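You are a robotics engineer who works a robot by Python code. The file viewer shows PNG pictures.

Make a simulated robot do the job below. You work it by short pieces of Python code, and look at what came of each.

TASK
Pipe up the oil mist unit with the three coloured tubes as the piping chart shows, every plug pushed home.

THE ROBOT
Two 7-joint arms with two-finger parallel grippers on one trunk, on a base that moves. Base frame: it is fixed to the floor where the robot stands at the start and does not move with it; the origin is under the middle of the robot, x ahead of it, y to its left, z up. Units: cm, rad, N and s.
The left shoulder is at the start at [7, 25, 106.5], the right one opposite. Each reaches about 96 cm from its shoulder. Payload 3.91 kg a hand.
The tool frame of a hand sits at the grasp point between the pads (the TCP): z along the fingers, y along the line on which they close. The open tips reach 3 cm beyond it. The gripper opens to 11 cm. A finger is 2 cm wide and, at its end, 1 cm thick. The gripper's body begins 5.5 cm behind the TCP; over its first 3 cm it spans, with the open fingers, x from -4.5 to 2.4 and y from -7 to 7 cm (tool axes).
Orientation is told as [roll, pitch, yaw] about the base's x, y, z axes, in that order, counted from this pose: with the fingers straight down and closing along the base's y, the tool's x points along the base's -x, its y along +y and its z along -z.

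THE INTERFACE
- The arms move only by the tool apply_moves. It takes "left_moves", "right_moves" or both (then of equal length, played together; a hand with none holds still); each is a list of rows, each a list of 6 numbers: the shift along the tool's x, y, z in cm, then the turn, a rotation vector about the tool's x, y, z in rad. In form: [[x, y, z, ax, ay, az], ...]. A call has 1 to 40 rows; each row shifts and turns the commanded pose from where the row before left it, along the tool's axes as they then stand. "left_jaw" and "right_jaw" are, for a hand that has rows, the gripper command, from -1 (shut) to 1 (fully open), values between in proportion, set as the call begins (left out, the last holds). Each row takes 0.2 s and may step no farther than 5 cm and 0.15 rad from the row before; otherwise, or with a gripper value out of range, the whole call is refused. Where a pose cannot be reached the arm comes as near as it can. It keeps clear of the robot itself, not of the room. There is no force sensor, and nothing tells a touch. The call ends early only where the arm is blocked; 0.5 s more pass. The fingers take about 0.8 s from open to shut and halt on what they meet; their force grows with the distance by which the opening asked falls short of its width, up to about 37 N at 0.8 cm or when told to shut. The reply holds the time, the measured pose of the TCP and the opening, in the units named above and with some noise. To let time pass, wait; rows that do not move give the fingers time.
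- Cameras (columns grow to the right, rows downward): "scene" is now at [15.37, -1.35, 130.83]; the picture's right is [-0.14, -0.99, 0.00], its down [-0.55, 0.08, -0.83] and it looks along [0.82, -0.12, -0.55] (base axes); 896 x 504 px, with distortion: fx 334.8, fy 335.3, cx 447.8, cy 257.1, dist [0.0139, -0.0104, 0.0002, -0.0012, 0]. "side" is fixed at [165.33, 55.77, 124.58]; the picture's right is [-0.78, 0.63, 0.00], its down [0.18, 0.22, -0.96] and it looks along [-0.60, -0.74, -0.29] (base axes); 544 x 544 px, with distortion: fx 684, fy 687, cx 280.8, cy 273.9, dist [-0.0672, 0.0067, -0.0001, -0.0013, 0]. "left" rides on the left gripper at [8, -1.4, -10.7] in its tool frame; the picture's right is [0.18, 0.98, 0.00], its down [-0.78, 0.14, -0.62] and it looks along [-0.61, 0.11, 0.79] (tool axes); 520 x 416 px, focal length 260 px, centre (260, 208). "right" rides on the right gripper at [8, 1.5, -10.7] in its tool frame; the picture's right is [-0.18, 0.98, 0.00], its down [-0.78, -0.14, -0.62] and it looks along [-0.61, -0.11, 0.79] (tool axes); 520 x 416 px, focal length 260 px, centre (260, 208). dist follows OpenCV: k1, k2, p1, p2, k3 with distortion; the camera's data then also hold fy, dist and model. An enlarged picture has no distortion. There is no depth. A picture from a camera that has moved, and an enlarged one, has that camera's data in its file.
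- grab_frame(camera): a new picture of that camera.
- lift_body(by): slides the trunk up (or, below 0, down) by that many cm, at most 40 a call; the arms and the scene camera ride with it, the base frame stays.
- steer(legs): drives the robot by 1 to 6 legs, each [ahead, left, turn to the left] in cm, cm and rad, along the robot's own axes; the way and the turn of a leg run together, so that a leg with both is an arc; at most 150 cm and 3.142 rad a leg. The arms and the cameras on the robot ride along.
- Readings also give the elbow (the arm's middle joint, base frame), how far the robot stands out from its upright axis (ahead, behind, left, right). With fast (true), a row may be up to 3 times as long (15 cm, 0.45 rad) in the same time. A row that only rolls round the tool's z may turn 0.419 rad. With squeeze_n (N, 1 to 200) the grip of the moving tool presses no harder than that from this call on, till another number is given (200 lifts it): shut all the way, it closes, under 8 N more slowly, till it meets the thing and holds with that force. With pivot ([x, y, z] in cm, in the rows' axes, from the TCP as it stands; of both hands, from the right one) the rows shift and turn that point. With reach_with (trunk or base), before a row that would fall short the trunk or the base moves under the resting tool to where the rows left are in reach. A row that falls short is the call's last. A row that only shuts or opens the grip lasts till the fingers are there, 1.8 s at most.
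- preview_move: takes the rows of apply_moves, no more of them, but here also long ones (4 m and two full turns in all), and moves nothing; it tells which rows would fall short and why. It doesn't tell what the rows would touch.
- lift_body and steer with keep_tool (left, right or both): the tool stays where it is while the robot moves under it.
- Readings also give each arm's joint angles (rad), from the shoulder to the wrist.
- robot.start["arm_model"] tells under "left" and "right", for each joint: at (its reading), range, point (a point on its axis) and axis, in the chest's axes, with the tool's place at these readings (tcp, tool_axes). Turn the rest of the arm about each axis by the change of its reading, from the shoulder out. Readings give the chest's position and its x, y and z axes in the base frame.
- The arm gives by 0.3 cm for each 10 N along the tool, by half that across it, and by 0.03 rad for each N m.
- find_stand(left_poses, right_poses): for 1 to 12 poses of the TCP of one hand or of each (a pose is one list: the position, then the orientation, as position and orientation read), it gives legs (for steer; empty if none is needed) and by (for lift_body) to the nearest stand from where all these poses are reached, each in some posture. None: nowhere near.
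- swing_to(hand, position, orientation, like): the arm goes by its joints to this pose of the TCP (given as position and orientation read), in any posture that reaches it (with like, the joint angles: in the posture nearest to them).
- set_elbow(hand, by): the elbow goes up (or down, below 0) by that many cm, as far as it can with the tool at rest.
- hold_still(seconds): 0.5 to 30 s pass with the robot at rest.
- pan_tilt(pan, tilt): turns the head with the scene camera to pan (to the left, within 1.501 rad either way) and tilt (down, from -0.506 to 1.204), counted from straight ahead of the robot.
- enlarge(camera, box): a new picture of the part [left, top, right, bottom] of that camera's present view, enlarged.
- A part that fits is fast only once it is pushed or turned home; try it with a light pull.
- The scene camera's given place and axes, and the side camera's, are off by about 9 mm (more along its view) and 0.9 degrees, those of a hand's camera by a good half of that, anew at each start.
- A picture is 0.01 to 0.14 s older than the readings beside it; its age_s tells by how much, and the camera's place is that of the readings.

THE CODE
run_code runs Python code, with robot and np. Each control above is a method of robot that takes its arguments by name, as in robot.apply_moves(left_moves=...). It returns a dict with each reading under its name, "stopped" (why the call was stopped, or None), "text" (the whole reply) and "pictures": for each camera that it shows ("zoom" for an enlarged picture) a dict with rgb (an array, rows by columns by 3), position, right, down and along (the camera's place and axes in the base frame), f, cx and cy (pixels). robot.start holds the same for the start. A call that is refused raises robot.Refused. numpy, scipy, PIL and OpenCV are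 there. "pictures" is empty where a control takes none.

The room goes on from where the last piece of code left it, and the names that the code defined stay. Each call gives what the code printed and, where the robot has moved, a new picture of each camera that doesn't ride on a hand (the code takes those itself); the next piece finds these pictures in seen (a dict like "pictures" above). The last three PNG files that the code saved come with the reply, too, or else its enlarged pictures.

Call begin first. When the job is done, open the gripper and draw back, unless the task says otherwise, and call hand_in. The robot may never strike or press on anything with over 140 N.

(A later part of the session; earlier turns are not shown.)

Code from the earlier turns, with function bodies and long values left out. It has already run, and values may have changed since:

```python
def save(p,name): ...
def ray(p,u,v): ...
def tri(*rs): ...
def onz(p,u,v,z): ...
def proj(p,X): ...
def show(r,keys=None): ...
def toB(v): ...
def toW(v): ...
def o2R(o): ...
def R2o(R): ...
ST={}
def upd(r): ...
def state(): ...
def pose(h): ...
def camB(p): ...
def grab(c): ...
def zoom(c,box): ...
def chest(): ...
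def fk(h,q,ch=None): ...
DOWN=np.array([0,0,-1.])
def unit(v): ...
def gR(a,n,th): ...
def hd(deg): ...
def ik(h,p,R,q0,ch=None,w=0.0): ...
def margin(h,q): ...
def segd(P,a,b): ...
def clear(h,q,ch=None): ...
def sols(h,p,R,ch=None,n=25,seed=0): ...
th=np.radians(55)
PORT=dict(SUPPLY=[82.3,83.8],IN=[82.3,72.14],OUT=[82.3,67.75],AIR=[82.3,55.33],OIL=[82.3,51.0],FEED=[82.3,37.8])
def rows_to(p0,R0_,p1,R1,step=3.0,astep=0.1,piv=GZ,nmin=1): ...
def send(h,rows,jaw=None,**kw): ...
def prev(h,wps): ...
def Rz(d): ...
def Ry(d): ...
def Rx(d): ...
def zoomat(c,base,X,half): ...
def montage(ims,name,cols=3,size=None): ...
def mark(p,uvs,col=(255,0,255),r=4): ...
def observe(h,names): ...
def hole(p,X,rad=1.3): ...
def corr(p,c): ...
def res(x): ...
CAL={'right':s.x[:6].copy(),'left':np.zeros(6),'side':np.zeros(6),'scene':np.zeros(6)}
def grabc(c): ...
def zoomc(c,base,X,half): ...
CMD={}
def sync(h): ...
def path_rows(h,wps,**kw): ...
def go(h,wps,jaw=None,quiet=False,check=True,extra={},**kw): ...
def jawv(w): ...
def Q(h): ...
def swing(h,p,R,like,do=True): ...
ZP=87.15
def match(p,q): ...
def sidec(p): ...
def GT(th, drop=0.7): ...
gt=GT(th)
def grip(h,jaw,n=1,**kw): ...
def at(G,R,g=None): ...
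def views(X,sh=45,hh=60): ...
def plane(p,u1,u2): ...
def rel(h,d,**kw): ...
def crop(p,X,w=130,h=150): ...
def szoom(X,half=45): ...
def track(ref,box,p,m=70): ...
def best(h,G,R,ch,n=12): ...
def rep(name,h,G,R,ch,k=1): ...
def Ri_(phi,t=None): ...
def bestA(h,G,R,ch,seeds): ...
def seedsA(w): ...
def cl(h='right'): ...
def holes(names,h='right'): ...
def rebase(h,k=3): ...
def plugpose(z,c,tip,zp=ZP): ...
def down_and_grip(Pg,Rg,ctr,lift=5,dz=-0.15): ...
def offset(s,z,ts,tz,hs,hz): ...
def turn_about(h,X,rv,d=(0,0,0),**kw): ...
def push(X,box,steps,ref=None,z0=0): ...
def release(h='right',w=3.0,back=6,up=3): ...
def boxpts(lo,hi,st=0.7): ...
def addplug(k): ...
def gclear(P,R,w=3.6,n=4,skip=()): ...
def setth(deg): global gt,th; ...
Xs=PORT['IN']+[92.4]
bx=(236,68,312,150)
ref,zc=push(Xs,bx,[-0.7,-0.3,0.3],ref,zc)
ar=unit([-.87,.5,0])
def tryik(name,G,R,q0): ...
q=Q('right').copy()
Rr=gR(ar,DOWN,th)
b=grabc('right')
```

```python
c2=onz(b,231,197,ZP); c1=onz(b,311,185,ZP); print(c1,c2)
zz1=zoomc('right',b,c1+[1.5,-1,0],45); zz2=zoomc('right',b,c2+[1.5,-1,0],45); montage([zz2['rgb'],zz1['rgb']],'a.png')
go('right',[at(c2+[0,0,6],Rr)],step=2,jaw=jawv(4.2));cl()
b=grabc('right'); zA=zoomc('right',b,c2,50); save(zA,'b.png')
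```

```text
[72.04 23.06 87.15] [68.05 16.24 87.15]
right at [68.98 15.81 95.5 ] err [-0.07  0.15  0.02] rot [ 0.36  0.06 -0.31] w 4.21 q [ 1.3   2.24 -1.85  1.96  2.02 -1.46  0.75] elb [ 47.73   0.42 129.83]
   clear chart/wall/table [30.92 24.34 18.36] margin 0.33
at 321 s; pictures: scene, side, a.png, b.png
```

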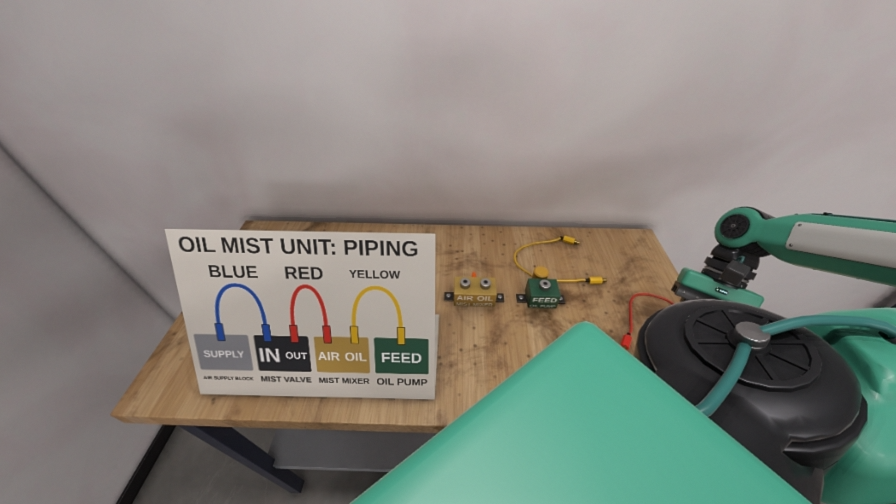

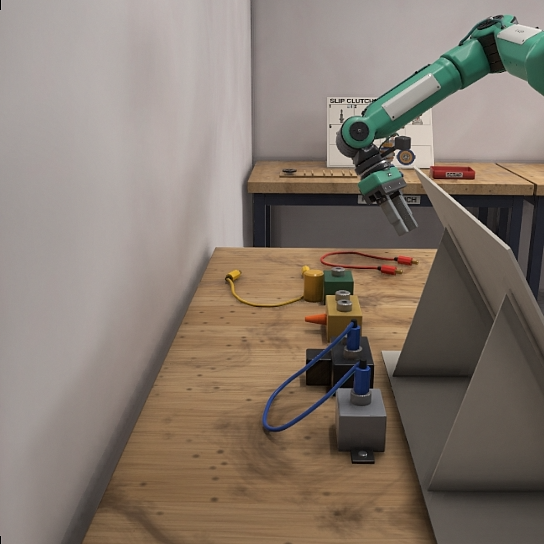

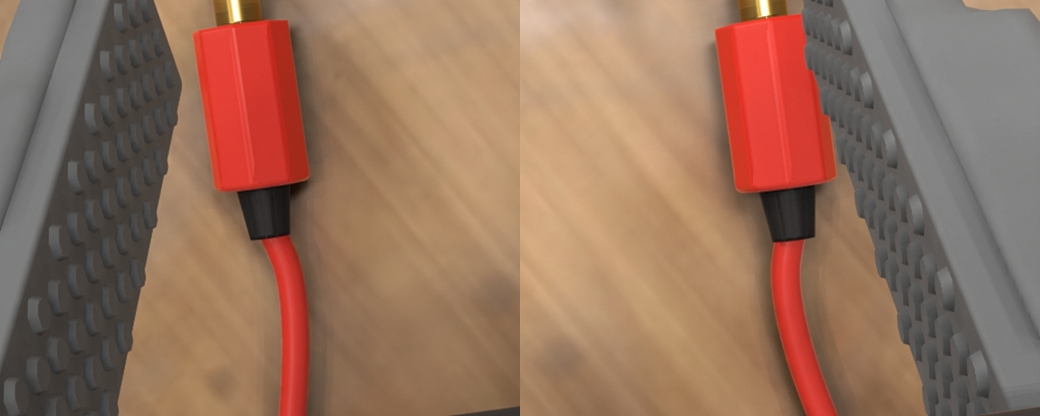

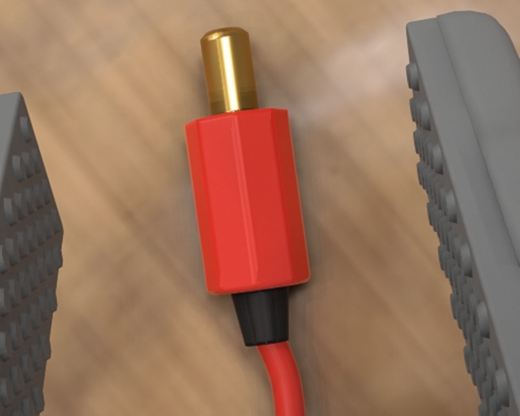

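```python
rebase('right',2)
ctr,a=plugpose(zA,[(185,124),(288,109),(311,279),(207,293)],(224,28))
Rg=gR(a,DOWN,th); Pg=ctr-0.4*a-Rg@gt
go('right',[(Pg+[0,0,1.3],Rg)],jaw=jawv(3.6),step=1.5)
z=down_and_grip(Pg,Rg,ctr,lift=8); save(z,'a.png')
sA=sidec(zoom('side',[300,160,450,310]))
go('right',[at([72,22,99],gR(hd(190),DOWN,np.pi/2)),at([76,28,101],Ri_(50))],step=1.2,astep=0.07);cl()
sB=sidec(zoom('side',[300,160,450,310]))
montage([sA['rgb'],sB['rgb']],'b.png')
```

```text
rebase [-0.21  0.13  0.  ] [ 0.29  0.04 -0.28]
ctr [67.87 16.18 87.15] dir [-0.86  0.52  0.  ] [-0.86  0.52  0.  ] len 2.71 wid 1.65 1.68
right at [69.41 15.25 90.71] err [ 0.21 -0.12 -0.07] rot [-0.14  0.23  0.3 ] w 3.61 q [ 1.3   2.17 -1.97  1.9   2.   -1.37  0.72] elb [ 50.33   0.4  128.2 ]
right at [69.45 15.35 89.17] err [ 0.24 -0.03 -0.16] rot [-0.14  0.23  0.3 ] w 3.61 q [ 1.31  2.14 -2.    1.88  2.   -1.33  0.71] elb [ 51.41   0.08 127.98]
width 1.56 None [ 0.26 -0.06  0.01]
width 1.52 None [ 0.26 -0.06  0.01]
right at [69.31 15.14 97.42] err [ 0.11 -0.24 -0.06] rot [-0.16  0.1   0.09] w 1.52 q [ 1.28  2.26 -1.79  1.96  2.04 -1.51  0.76] elb [ 47.01   0.51 130.45]
right at [ 74.63  26.22 102.16] err [0.13 0.01 0.  ] rot [-0.26 -0.04  0.22] w 1.55 q [ 1.29  2.56 -1.93  2.34  2.6  -0.36 -1.46] elb [ 35.42   1.76 131.92]
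   clear chart/wall/table [30.92 38.09 20.26] margin 0.01
at 336 s; pictures: scene, side, a.png, b.png
```

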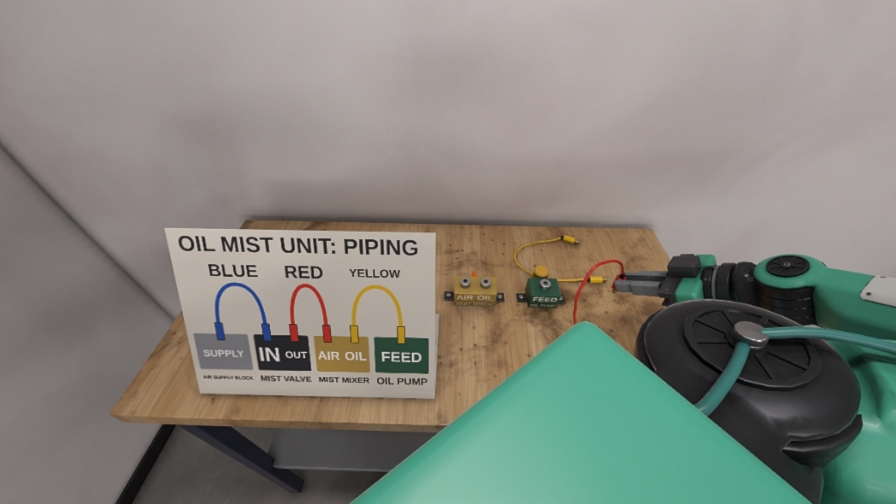

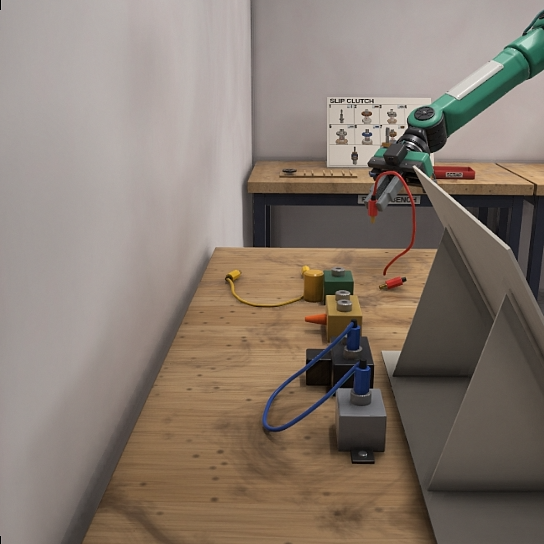

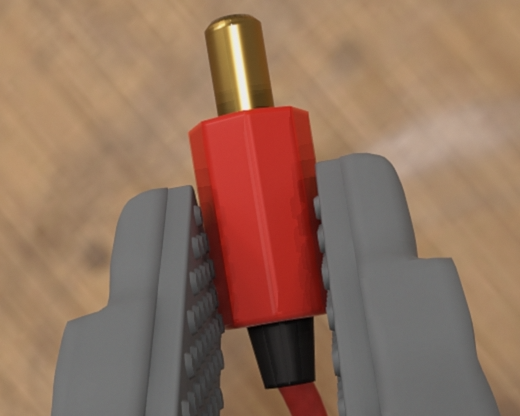

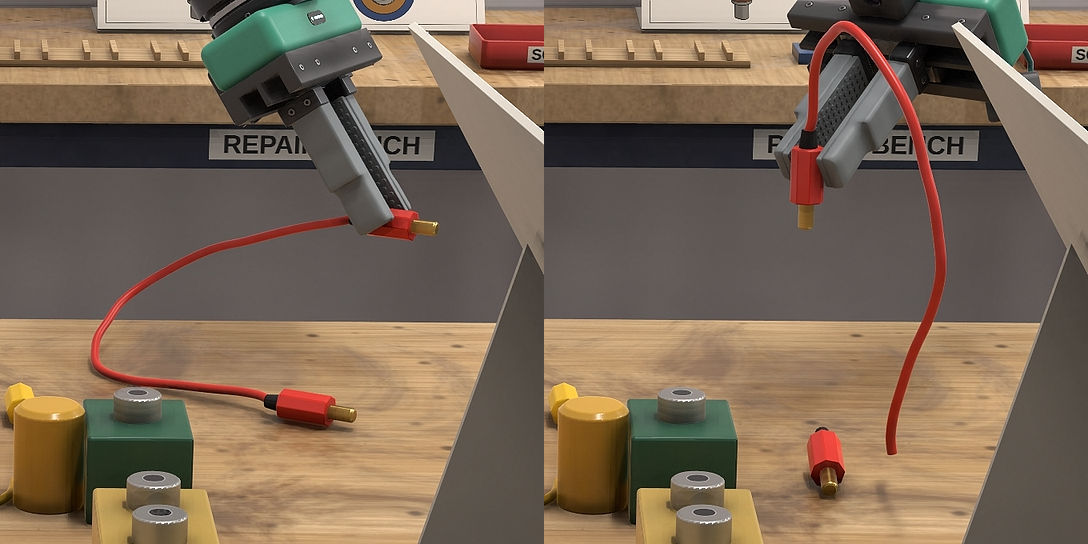

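```python
ims=[]
for i in range(4):
    r=robot.hold_still(seconds=1.0)
    s=sidec(zoom('side',[345,225,435,315])); ims.append(s['rgb']); print(r['t'])
montage(ims,'a.png',cols=4,size=360)
```

```text
340.6
342.1
343.1
344.1
at 344 s; pictures: scene, side, a.png
```

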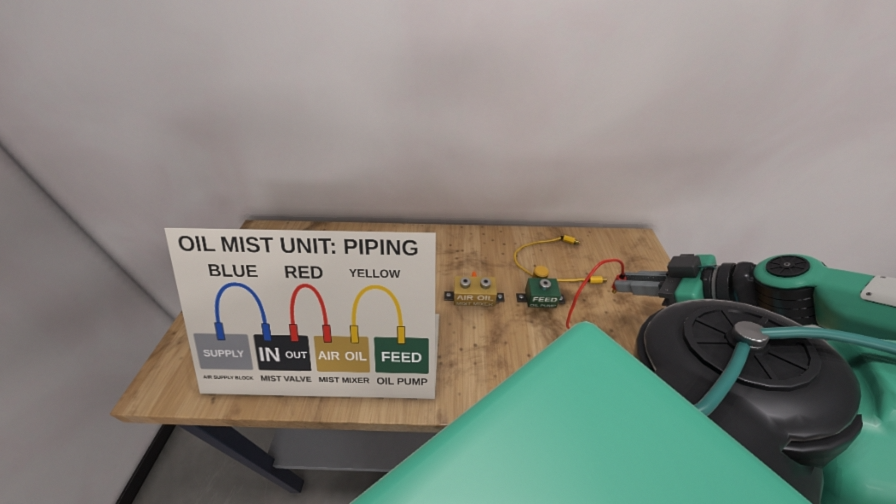

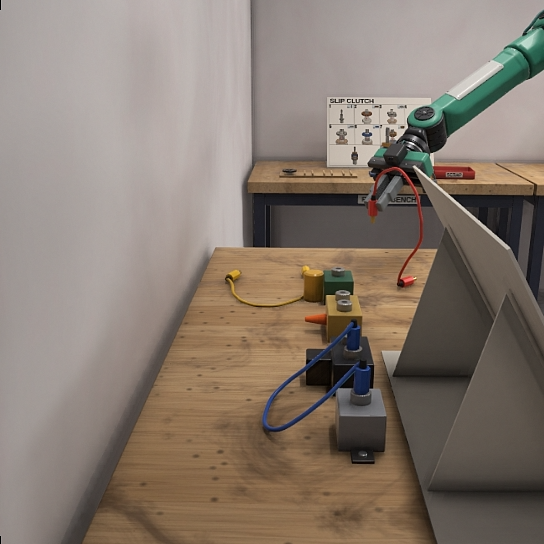

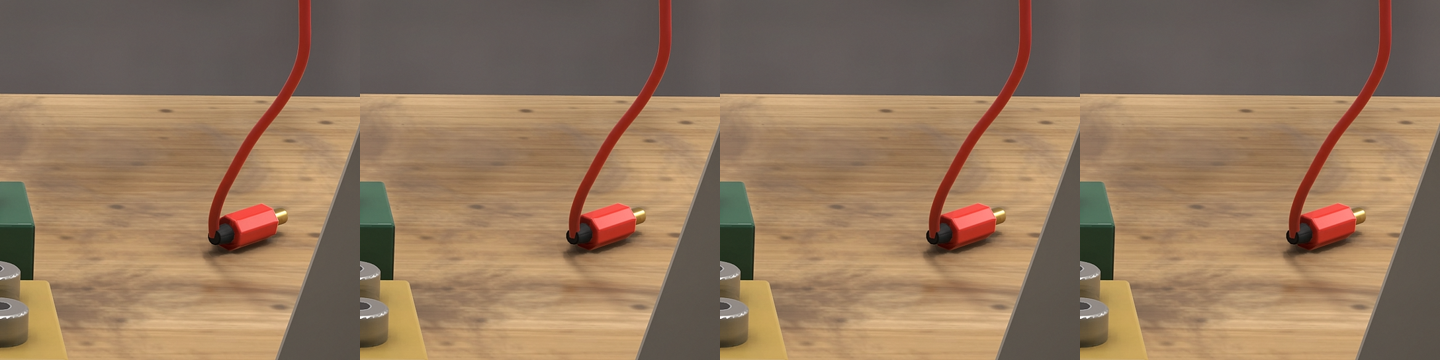

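```python
go('right',[at([72,22,99],gR(hd(190),DOWN,np.pi/2)),(Pg+[0,0,8],Rg),(Pg+[0,0,2],Rg)],step=0.8,astep=0.05);cl()
robot.hold_still(seconds=1.5)
save(sidec(zoom('side',[300,190,450,340])),'a.png');save(grabc('right'),'b.png')
```

```text
right at [69.47 15.26 91.4 ] err [ 0.26 -0.11 -0.08] rot [-0.08 -0.14  0.36] w 1.5 q [ 0.28  2.08 -1.5   1.9   2.55 -0.93  0.32] elb [ 63.63   8.76 140.93]
   clear chart/wall/table [30.87 23.96 14.28] margin 0.31
at 357 s; pictures: scene, side, a.png, b.png
```

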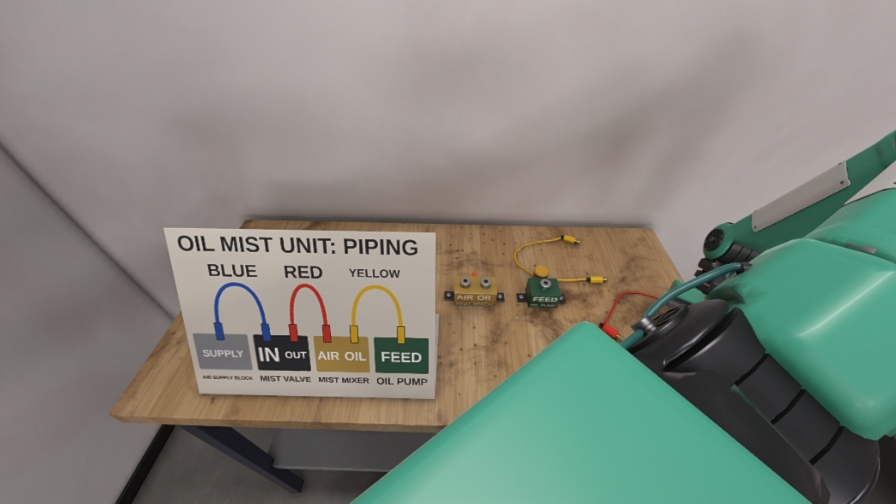

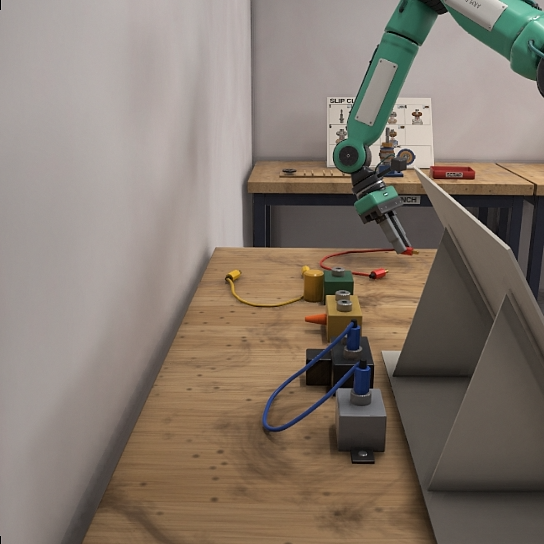

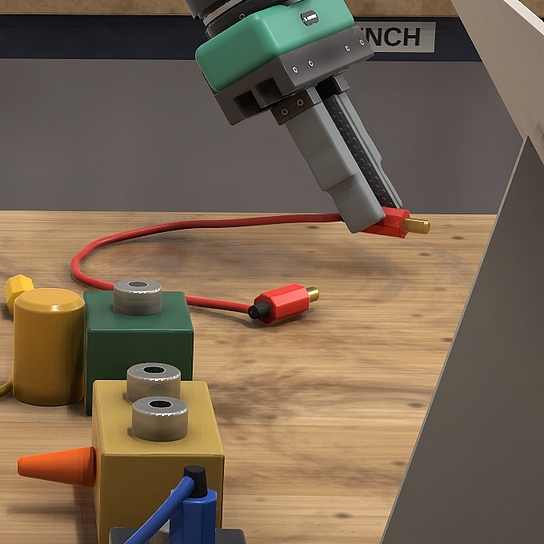

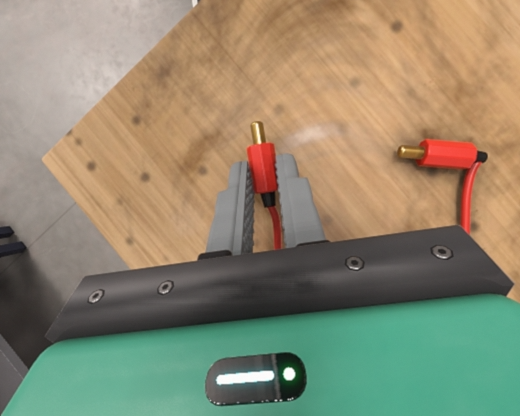

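```python
go('right',[(Pg+[0,0,0.0],Rg)],step=0.7)
grip('right',jawv(3.6),n=2)
rel('right',[0,0,7],step=2)
b=grabc('right'); save(b,'a.png')
r=upd(robot.set_elbow(hand='right',by=-15)); print(Q('right'),toB(ST['right_elbow']),pose('right')[0]-CMD['right'][0])
b=grabc('right'); save(b,'a.png')
```

```text
right at [69.54 15.26 89.43] err [ 0.33 -0.12 -0.05] rot [-0.08 -0.14  0.36] w 1.5 q [ 0.28  2.04 -1.51  1.88  2.54 -0.91  0.32] elb [ 64.32   8.26 139.38]
width 3.58 None [ 0.34 -0.09 -0.02]
right at [69.63 15.26 96.48] err [ 0.42 -0.11 -0.  ] rot [-0.16 -0.09  0.43] w 3.58 q [ 0.3   2.2  -1.47  1.95  2.56 -1.02  0.33] elb [ 60.84   9.48 144.5 ]
[ 1.28  2.24 -1.82  1.95  2.03 -1.49  0.75] [ 47.6    0.33 130.32] [ 0.28 -0.21  0.11]
at 362 s; pictures: scene, side, a.png
```

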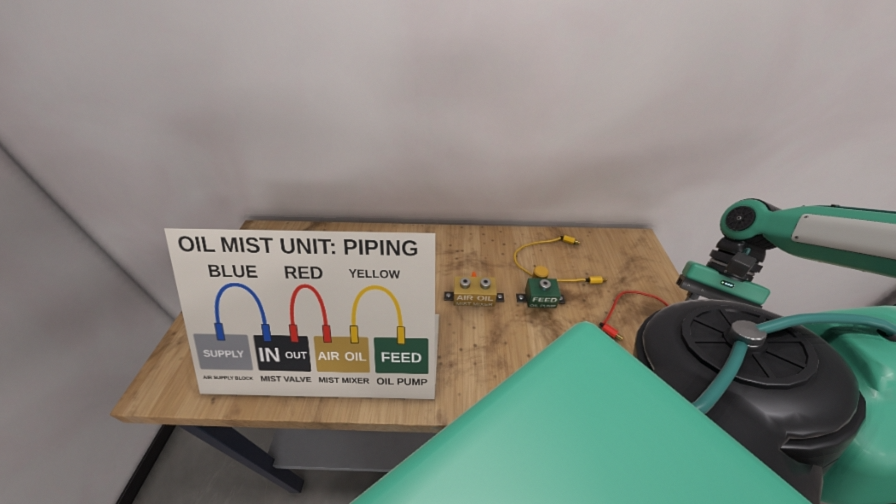

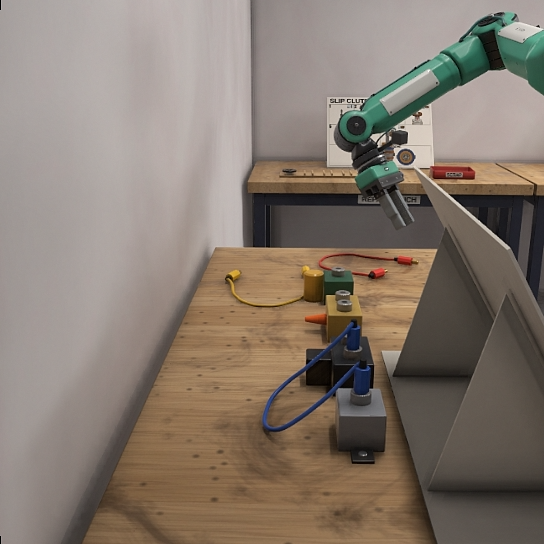

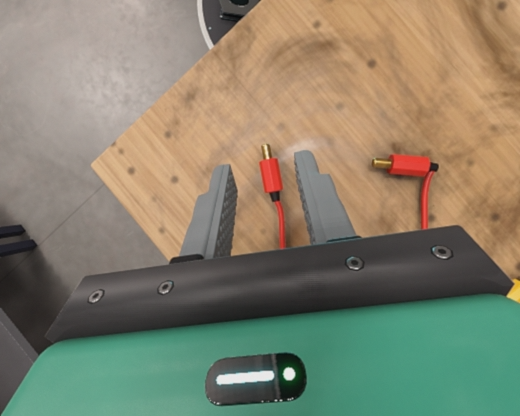

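```python
rebase('right',3)
T=onz(b,372,163,ZP);B=onz(b,438,167,ZP); a=unit(T-B); ctr=T-2.75*a; print(ctr,a,np.linalg.norm(T-B))
Rg=gR(a,DOWN,th); Pg=ctr-0.4*a-Rg@gt; print(gclear(Pg,Rg))
tryik('r1',ctr,Rg,Q('right'))
go('right',[at(ctr+[0,0,6],Rg)],step=2,jaw=jawv(4.2));cl()
b=grabc('right'); zA=zoomc('right',b,ctr,50); save(zA,'b.png')
```

```text
rebase [ 0.34 -0.11 -0.04] [-0.11 -0.12  0.38]
[74.49 25.25 87.15] [-0.69 -0.73  0.  ] 5.154010848624609
[(2.7, 'pump', 'motor'), (4.1, 'pFEED', 'motor'), (4.9, 'pump', 'rail'), (5.1, 'pump', 'body')]
r1 [ 1.21  1.69 -1.81  2.07  1.48 -1.62  0.27] e 0.01 marg 0.39 [23.23 19.73 12.25] elb [ 67.49   6.38 124.5 ] [(3.0, 'pump', 'motor'), (4.4, 'pFEED', 'motor')]
right at [75.34 26.04 95.34] err [ 0.06 -0.04 -0.14] rot [-0.2 -0.2  0.1] w 4.19 q [ 1.16  1.79 -1.61  2.16  1.54 -1.75  0.25] elb [ 64.75   5.   126.31]
   clear chart/wall/table [22.57 20.2  18.3 ] margin 0.26
at 365 s; pictures: scene, side, b.png
```

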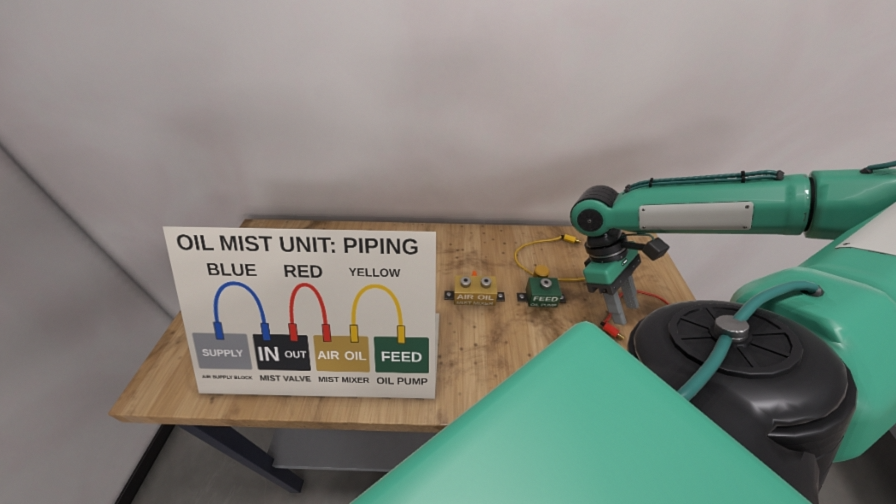

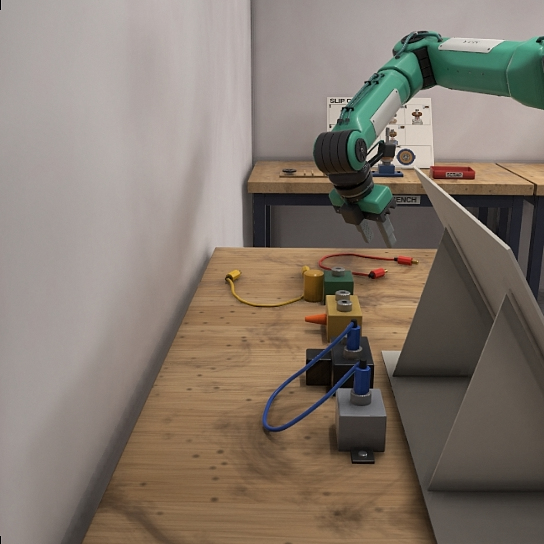

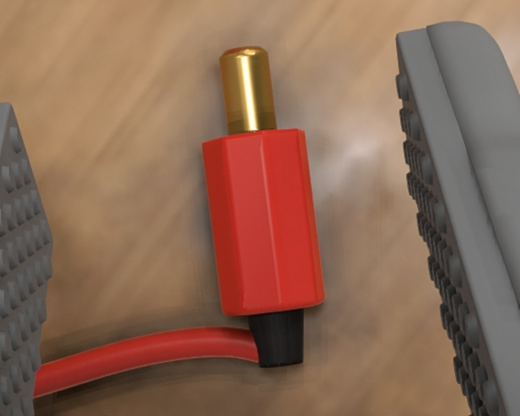

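```python
ctr,a=plugpose(zA,[(202,144),(304,130),(325,302),(223,315)],(243,47))
Rg=gR(a,DOWN,th); Pg=ctr-0.3*a-Rg@gt
go('right',[(Pg+[0,0,1.3],Rg)],jaw=jawv(3.4),step=1.5)
z=down_and_grip(Pg,Rg,ctr,lift=8); save(z,'a.png')
save(sidec(zoom('side',[300,160,450,310])),'b.png')
```

```text
ctr [74.65 25.48 87.15] dir [-0.71 -0.7   0.  ] [-0.71 -0.71  0.  ] len 2.73 wid 1.62 1.63
right at [75.62 26.56 90.77] err [-0.07  0.06 -0.01] rot [-0.31 -0.29  0.31] w 3.4 q [ 1.1   1.72 -1.67  2.09  1.51 -1.64  0.29] elb [ 67.05   6.53 125.07]
right at [75.57 26.56 89.32] err [-0.12  0.06 -0.01] rot [-0.24 -0.23  0.24] w 3.4 q [ 1.08  1.7  -1.68  2.07  1.5  -1.61  0.29] elb [ 67.74   6.59 124.81]
width 1.6 None [-0.06 -0.03 -0.23]
width 1.51 None [-0.11 -0.02 -0.23]
right at [75.57 26.45 97.44] err [-0.12 -0.05 -0.04] rot [-0.19  0.06  0.02] w 1.51 q [ 1.18  1.8  -1.56  2.16  1.6  -1.81  0.27] elb [ 64.5   5.  126. ]
at 372 s; pictures: scene, side, a.png, b.png
```

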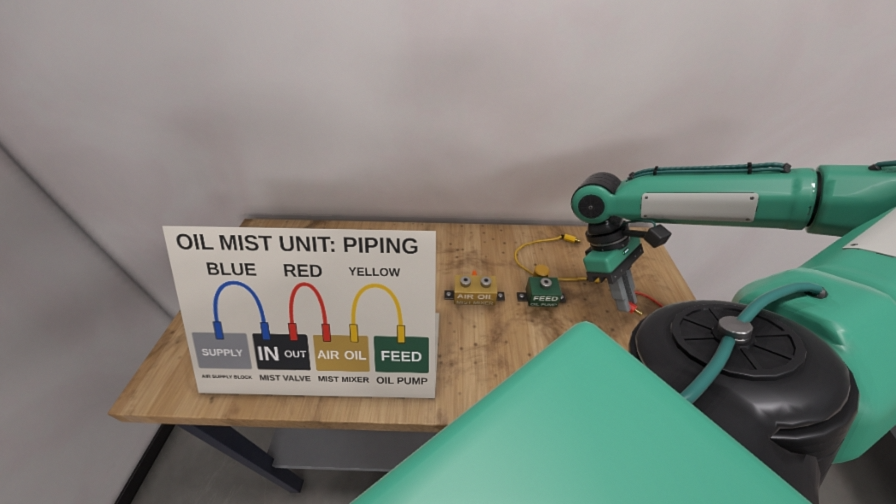

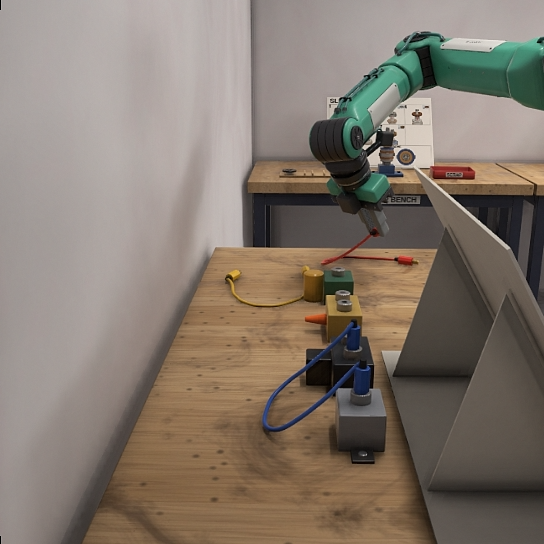

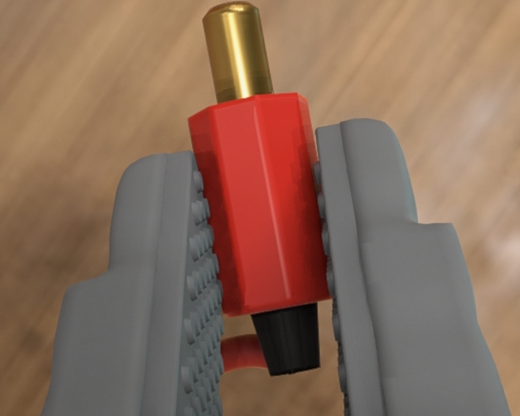

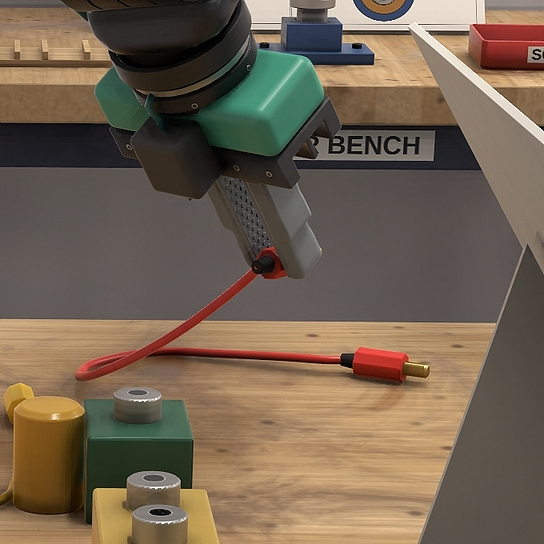

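```python
def lift(by):
    upd(robot.lift_body(by=by)); CMD['right']=(CMD['right'][0]+[0,0,by],CMD['right'][1]); sync('left'); print(pose('right')[0]-CMD['right'][0])
go('right',[at([76,22,102],gR(hd(230),DOWN,np.radians(80)))],step=1.0,astep=0.06)
lift(10)
go('right',[at([77,24,122],gR(hd(250),DOWN,np.radians(110))),at([78,27,132],Ri_(85))],step=0.9,astep=0.05);cl()
robot.hold_still(seconds=2)
```

```text
right at [ 75.84  22.25 104.65] err [-0.2   0.2   0.05] rot [-0.34 -0.01  0.08] w 1.5 q [ 1.38  2.16 -1.48  2.27  1.59 -1.63 -0.09] elb [ 50.65   0.05 127.91]
[ 0.03 -0.   -0.03]
right at [ 77.71  24.7  133.03] err [-0.09  0.03 -0.13] rot [-0.29 -0.07  0.02] w 1.5 q [ 1.93  2.31 -1.35  2.    2.38 -1.58 -0.9 ] elb [ 45.57   0.49 125.22]
   clear chart/wall/table [35.04 26.5  31.74] margin 0.26
at 384 s; pictures: scene, side
```

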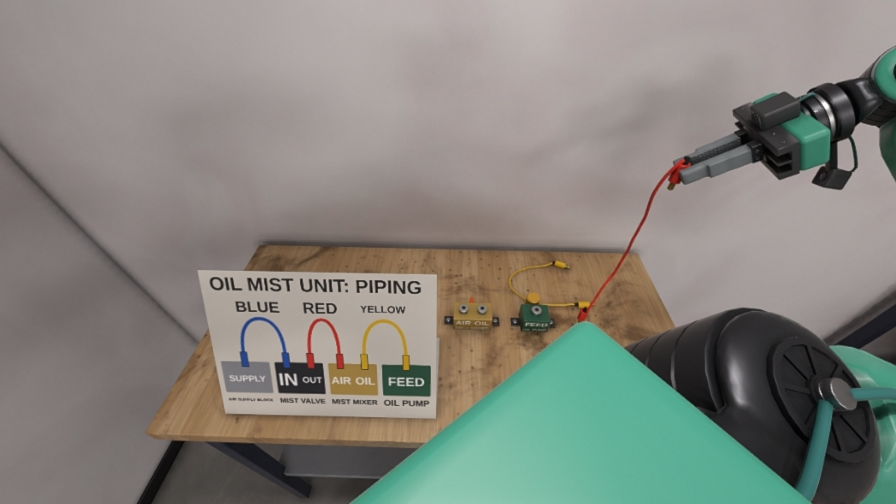

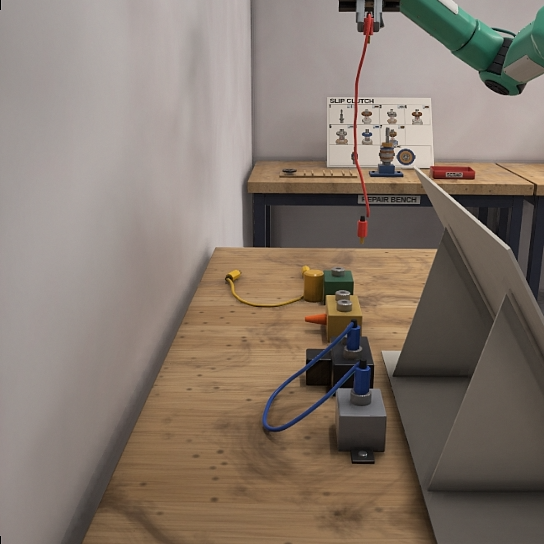

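```python
go('right',[at([88,40,132.5],Ri_(90)),at([96.5,50,132],Ri_(92))],step=0.7,astep=0.05);cl()
robot.hold_still(seconds=2)
go('right',[at([96.5,50,124.5],Ri_(92))],step=0.6)
robot.hold_still(seconds=1.5)
sA=sidec(zoom('side',[170,220,390,440]))
go('right',[at([96.5,54,121],Ri_(92)),at([96,64,116],Ri_(95))],step=0.6);cl()
robot.hold_still(seconds=1)
sB=sidec(zoom('side',[170,220,390,440]))
montage([sA['rgb'],sB['rgb']],'a.png')
```

```text
right at [ 96.46  47.87 133.11] err [-0.12  0.2  -0.05] rot [-0.28 -0.14 -0.15] w 1.54 q [ 1.79  1.61 -1.5   1.72  2.3  -1.19 -0.86] elb [ 70.31   8.75 133.99]
   clear chart/wall/table [32.69  5.82 40.31] margin 0.56
right at [ 96.65  48.02 125.58] err [ 0.06  0.35 -0.08] rot [-0.28 -0.14 -0.15] w 1.54 q [ 1.67  1.65 -1.58  1.75  2.34 -1.04 -1.01] elb [ 69.31   8.29 133.68]
right at [ 96.18  61.77 117.2 ] err [-0.03  0.09  0.04] rot [-0.22 -0.09  0.1 ] w 1.54 q [ 1.58  1.37 -1.72  1.74  2.33 -0.74 -1.02] elb [ 76.82  15.79 133.22]
   clear chart/wall/table [17.11  5.26 35.63] margin 0.53
at 412 s; pictures: scene, side, a.png
```

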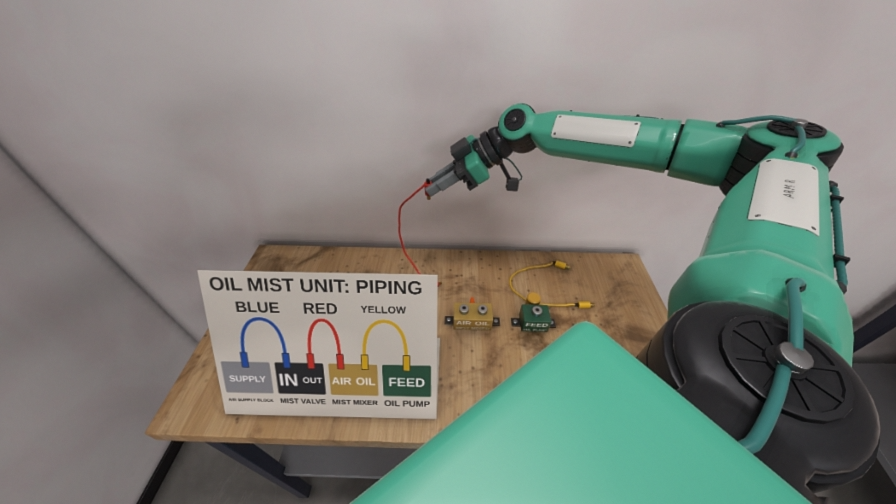

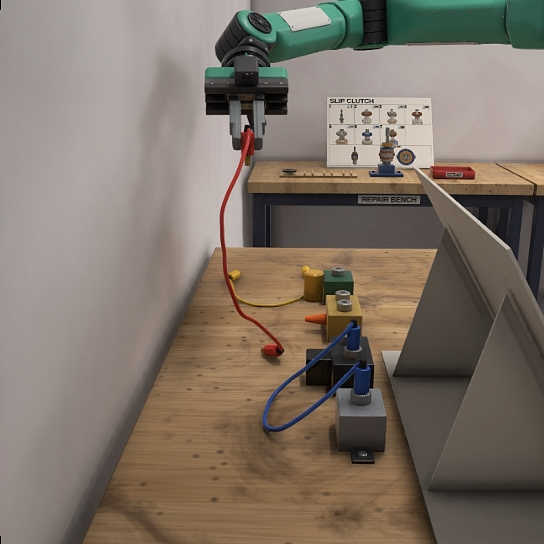

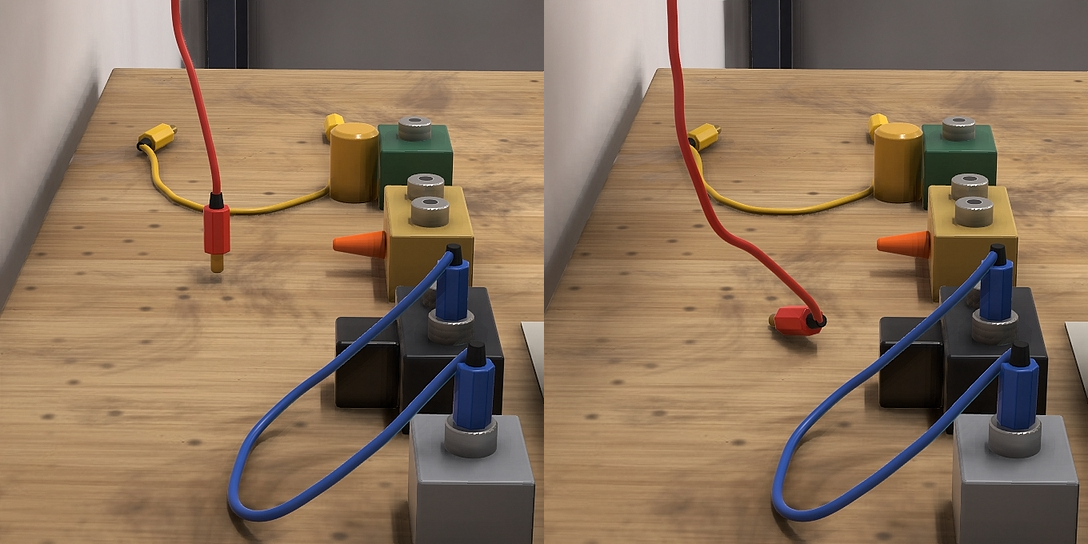

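```python
go('right',[at([94,66,108],Ri_(100))],step=0.6,astep=0.05)
lift(-6)
sA=sidec(zoom('side',[190,250,410,470]))
go('right',[at([87,68,100],Ri_(120))],step=0.6,astep=0.05);cl()
robot.hold_still(seconds=1)
sB=sidec(zoom('side',[190,250,410,470]))
montage([sA['rgb'],sB['rgb']],'a.png'); save(grabc('right'),'b.png')
```

```text
right at [ 94.33  64.11 109.01] err [-0.08  0.4  -0.15] rot [-0.41  0.06  0.13] w 1.54 q [ 1.42  1.29 -1.73  1.68  2.44 -0.66 -1.25] elb [ 78.77  18.51 131.36]
[-0.04  0.29 -0.09]
right at [ 88.15  66.28 100.98] err [-0.01  0.3  -0.18] rot [-0.31  0.09  0.1 ] w 1.54 q [ 1.44  1.2  -1.8   1.68  2.53 -0.85 -1.5 ] elb [ 80.13  21.43 124.93]
   clear chart/wall/table [ 9.39  6.8  19.39] margin 0.33
at 421 s; pictures: scene, side, a.png, b.png
```

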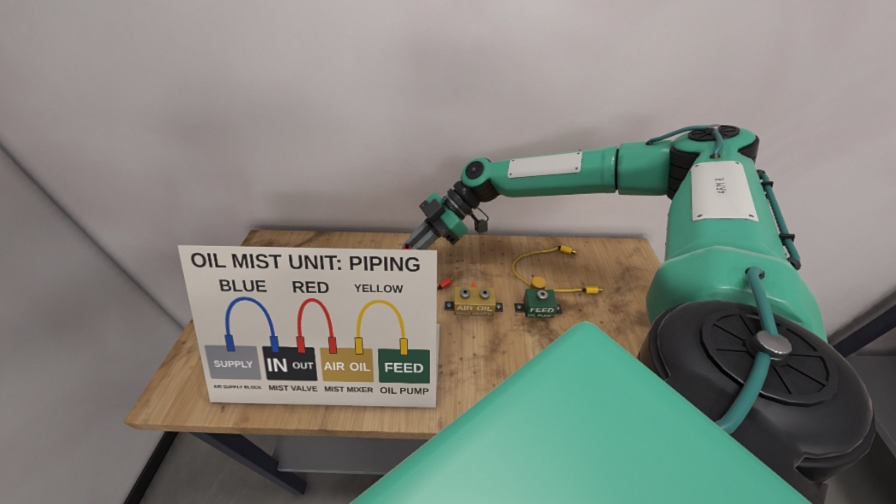

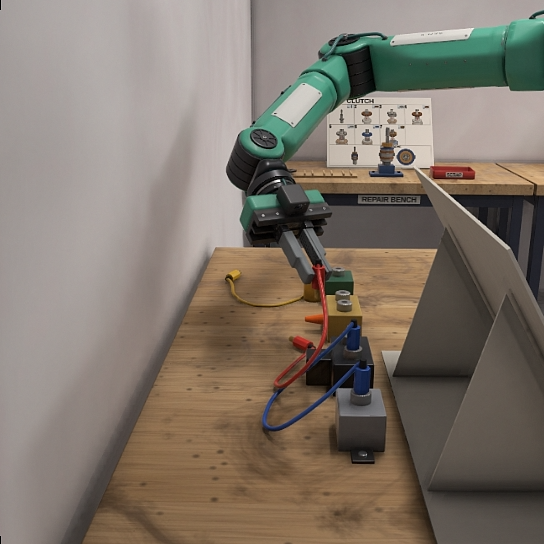

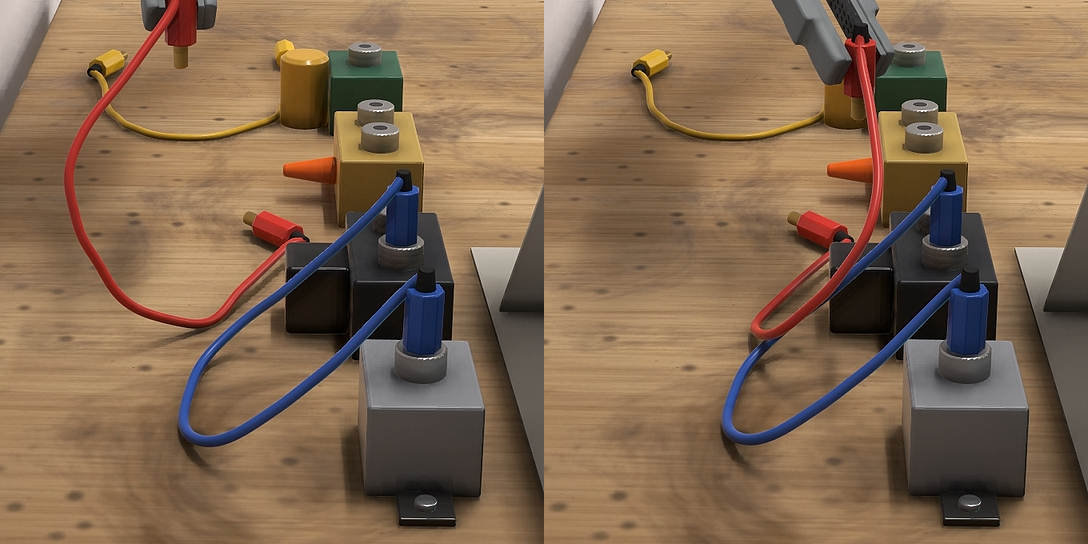

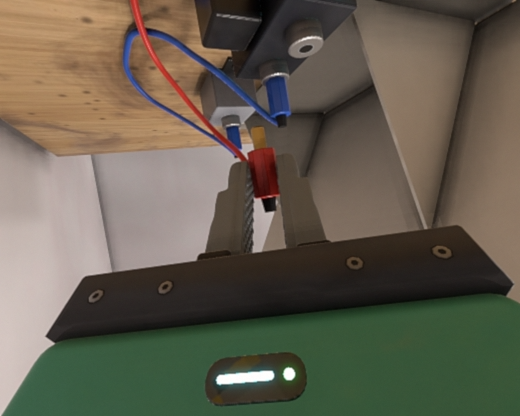

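```python
go('right',[at([92,64,112],Ri_(100)),at([95,58,124],Ri_(92)),at([96.5,50,127],Ri_(90)),at([97,46,126],Ri_(90))],step=0.7,astep=0.05);cl()
robot.hold_still(seconds=3)
go('right',[at([97,46,123.8],Ri_(90))],step=0.5)
robot.hold_still(seconds=1.5)
sA=sidec(zoom('side',[170,220,390,440]))
go('right',[at([96,50,120.5],Ri_(90)),at([94,57,114.5],Ri_(95))],step=0.5);cl()
robot.hold_still(seconds=1)
sB=sidec(zoom('side',[170,220,390,440]))
montage([sA['rgb'],sB['rgb']],'a.png')
```

```text
right at [ 96.99  44.22 127.06] err [-0.01  0.56 -0.1 ] rot [-0.34  0.07  0.01] w 1.54 q [ 1.79  1.67 -1.48  1.69  2.31 -1.24 -0.88] elb [ 68.81   7.33 127.09]
   clear chart/wall/table [31.73  5.89 33.51] margin 0.56
right at [ 96.89  44.25 124.98] err [-0.11  0.58  0.02] rot [-0.4   0.1   0.12] w 1.54 q [ 1.76  1.68 -1.51  1.71  2.32 -1.2  -0.92] elb [ 68.27   7.13 126.78]
right at [ 94.03  54.95 115.59] err [-0.17  0.27 -0.07] rot [-0.5  -0.18  0.12] w 1.54 q [ 1.6   1.55 -1.61  1.83  2.31 -0.89 -0.98] elb [ 72.33  10.44 127.17]
   clear chart/wall/table [18.08  7.5  33.75] margin 0.55
at 451 s; pictures: scene, side, a.png
```

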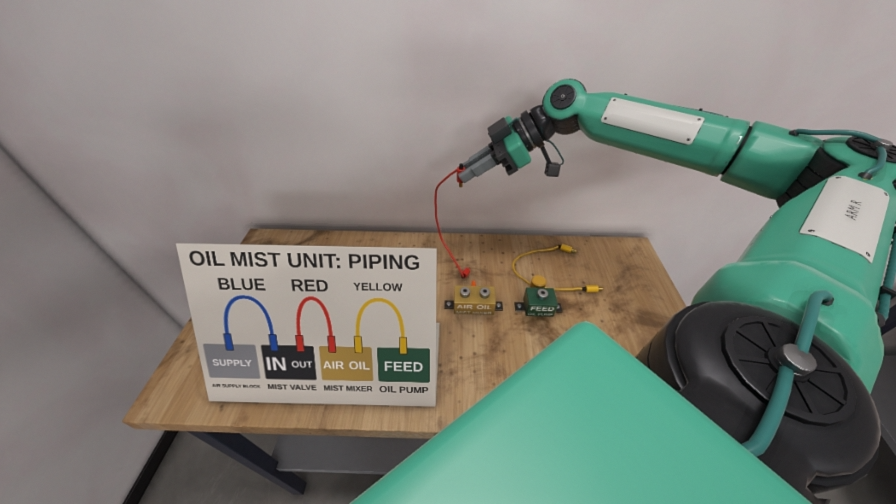

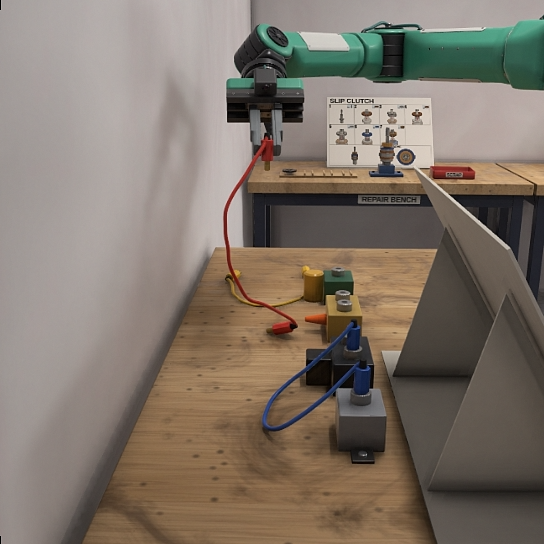

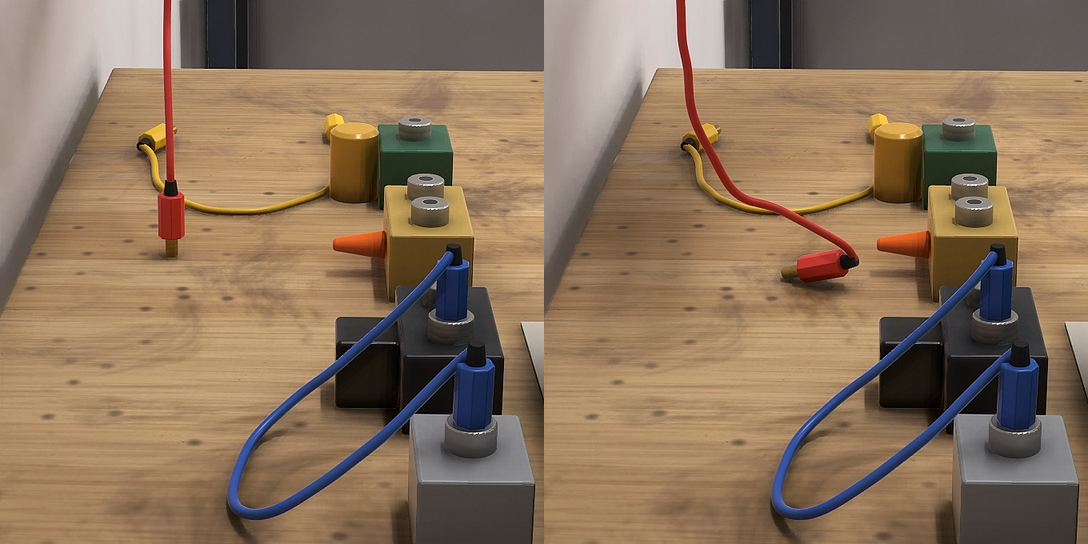

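```python
rebase('right',3)
go('right',[at([90,59,112],Ri_(130)),at([88,62,105],Ri_(138))],step=0.5,astep=0.04);cl()
robot.hold_still(seconds=1)
sA=sidec(zoom('side',[190,250,410,470]))
go('right',[at([85,66,99],Ri_(135))],step=0.5,astep=0.05);cl()
robot.hold_still(seconds=1)
sB=sidec(zoom('side',[190,250,410,470]))
montage([sA['rgb'],sB['rgb']],'a.png'); save(grabc('right'),'b.png')
```

```text
rebase [-0.1   0.47 -0.05] [-0.41 -0.    0.08]
right at [ 89.8   60.24 105.95] err [ 0.07 -0.2  -0.21] rot [-0.13  0.05 -0.28] w 1.54 q [ 1.44  1.23 -1.67  1.55  2.52 -1.3  -1.66] elb [ 79.89  20.13 125.38]
   clear chart/wall/table [14.28  1.38 24.28] margin 0.34
right at [ 86.81  64.35 100.16] err [0.16 0.   0.  ] rot [ 0.12 -0.11  0.12] w 1.54 q [ 1.37  1.17 -1.72  1.6   2.52 -1.1  -1.67] elb [ 80.96  21.97 123.6 ]
   clear chart/wall/table [10.61  4.97 18.6 ] margin 0.35
at 464 s; pictures: scene, side, a.png, b.png
```

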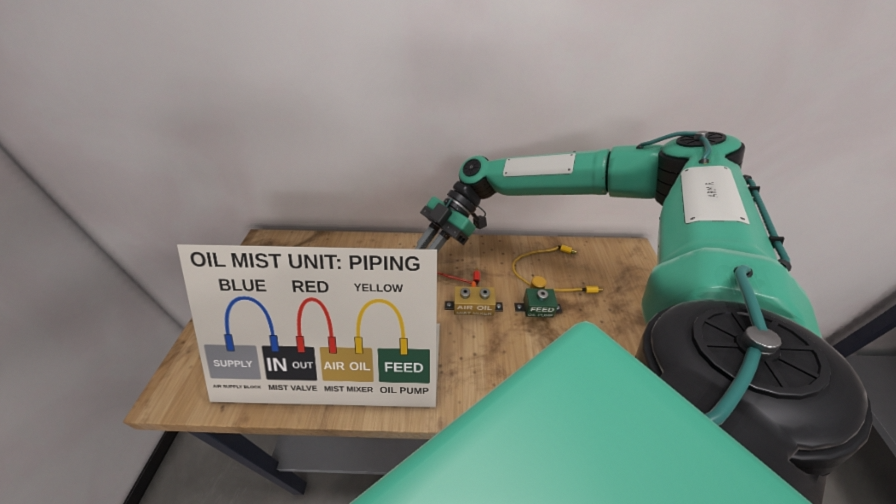

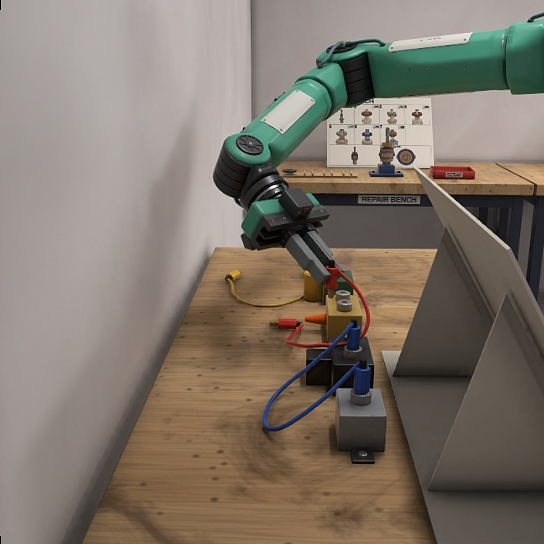

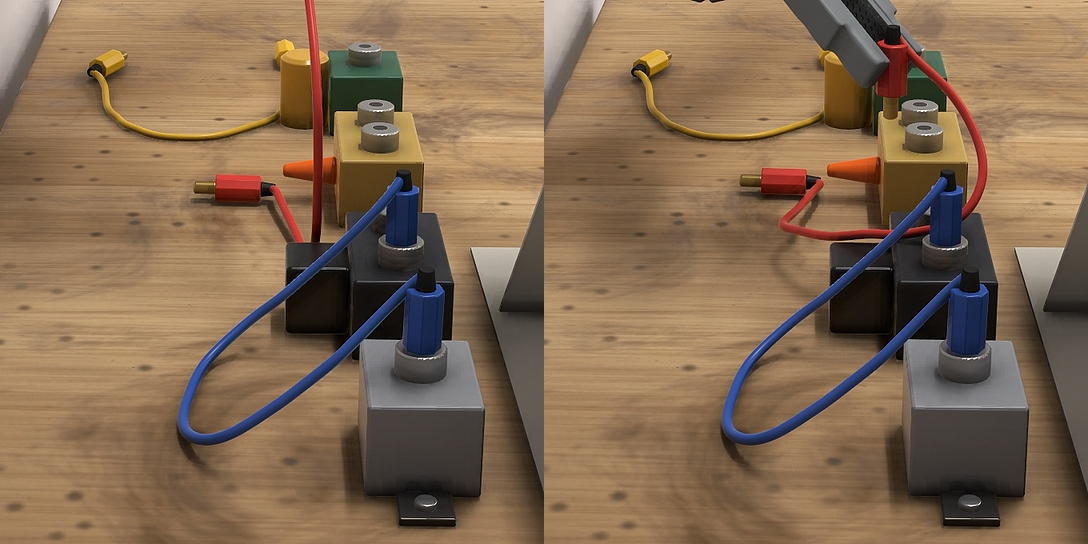

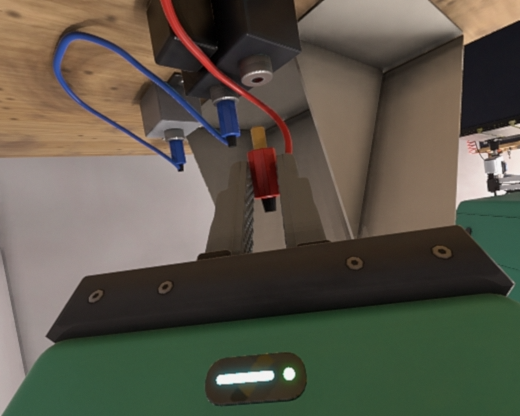

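```python
RI=Ri_(122)
go('right',[at([85,68,100],Ri_(118)),at(PORT['OUT']+[98.6],RI)],step=0.5,astep=0.04);cl()
robot.hold_still(seconds=1)
sA=sidec(zoom('side',[260,250,400,390]))
save(sA,'a.png'); b=grabc('right'); save(corr(zoom('right',[130,0,390,208]),CAL['right']),'b.png')
```

```text
right at [84.12 66.17 99.75] err [ 0.28 -0.1  -0.01] rot [-0.03 -0.06 -0.04] w 1.54 q [ 1.4   1.22 -1.78  1.79  2.48 -0.79 -1.48] elb [ 80.11  20.55 123.94]
   clear chart/wall/table [ 6.47 10.59 18.16] margin 0.39
at 469 s; pictures: scene, side, a.png, b.png
```

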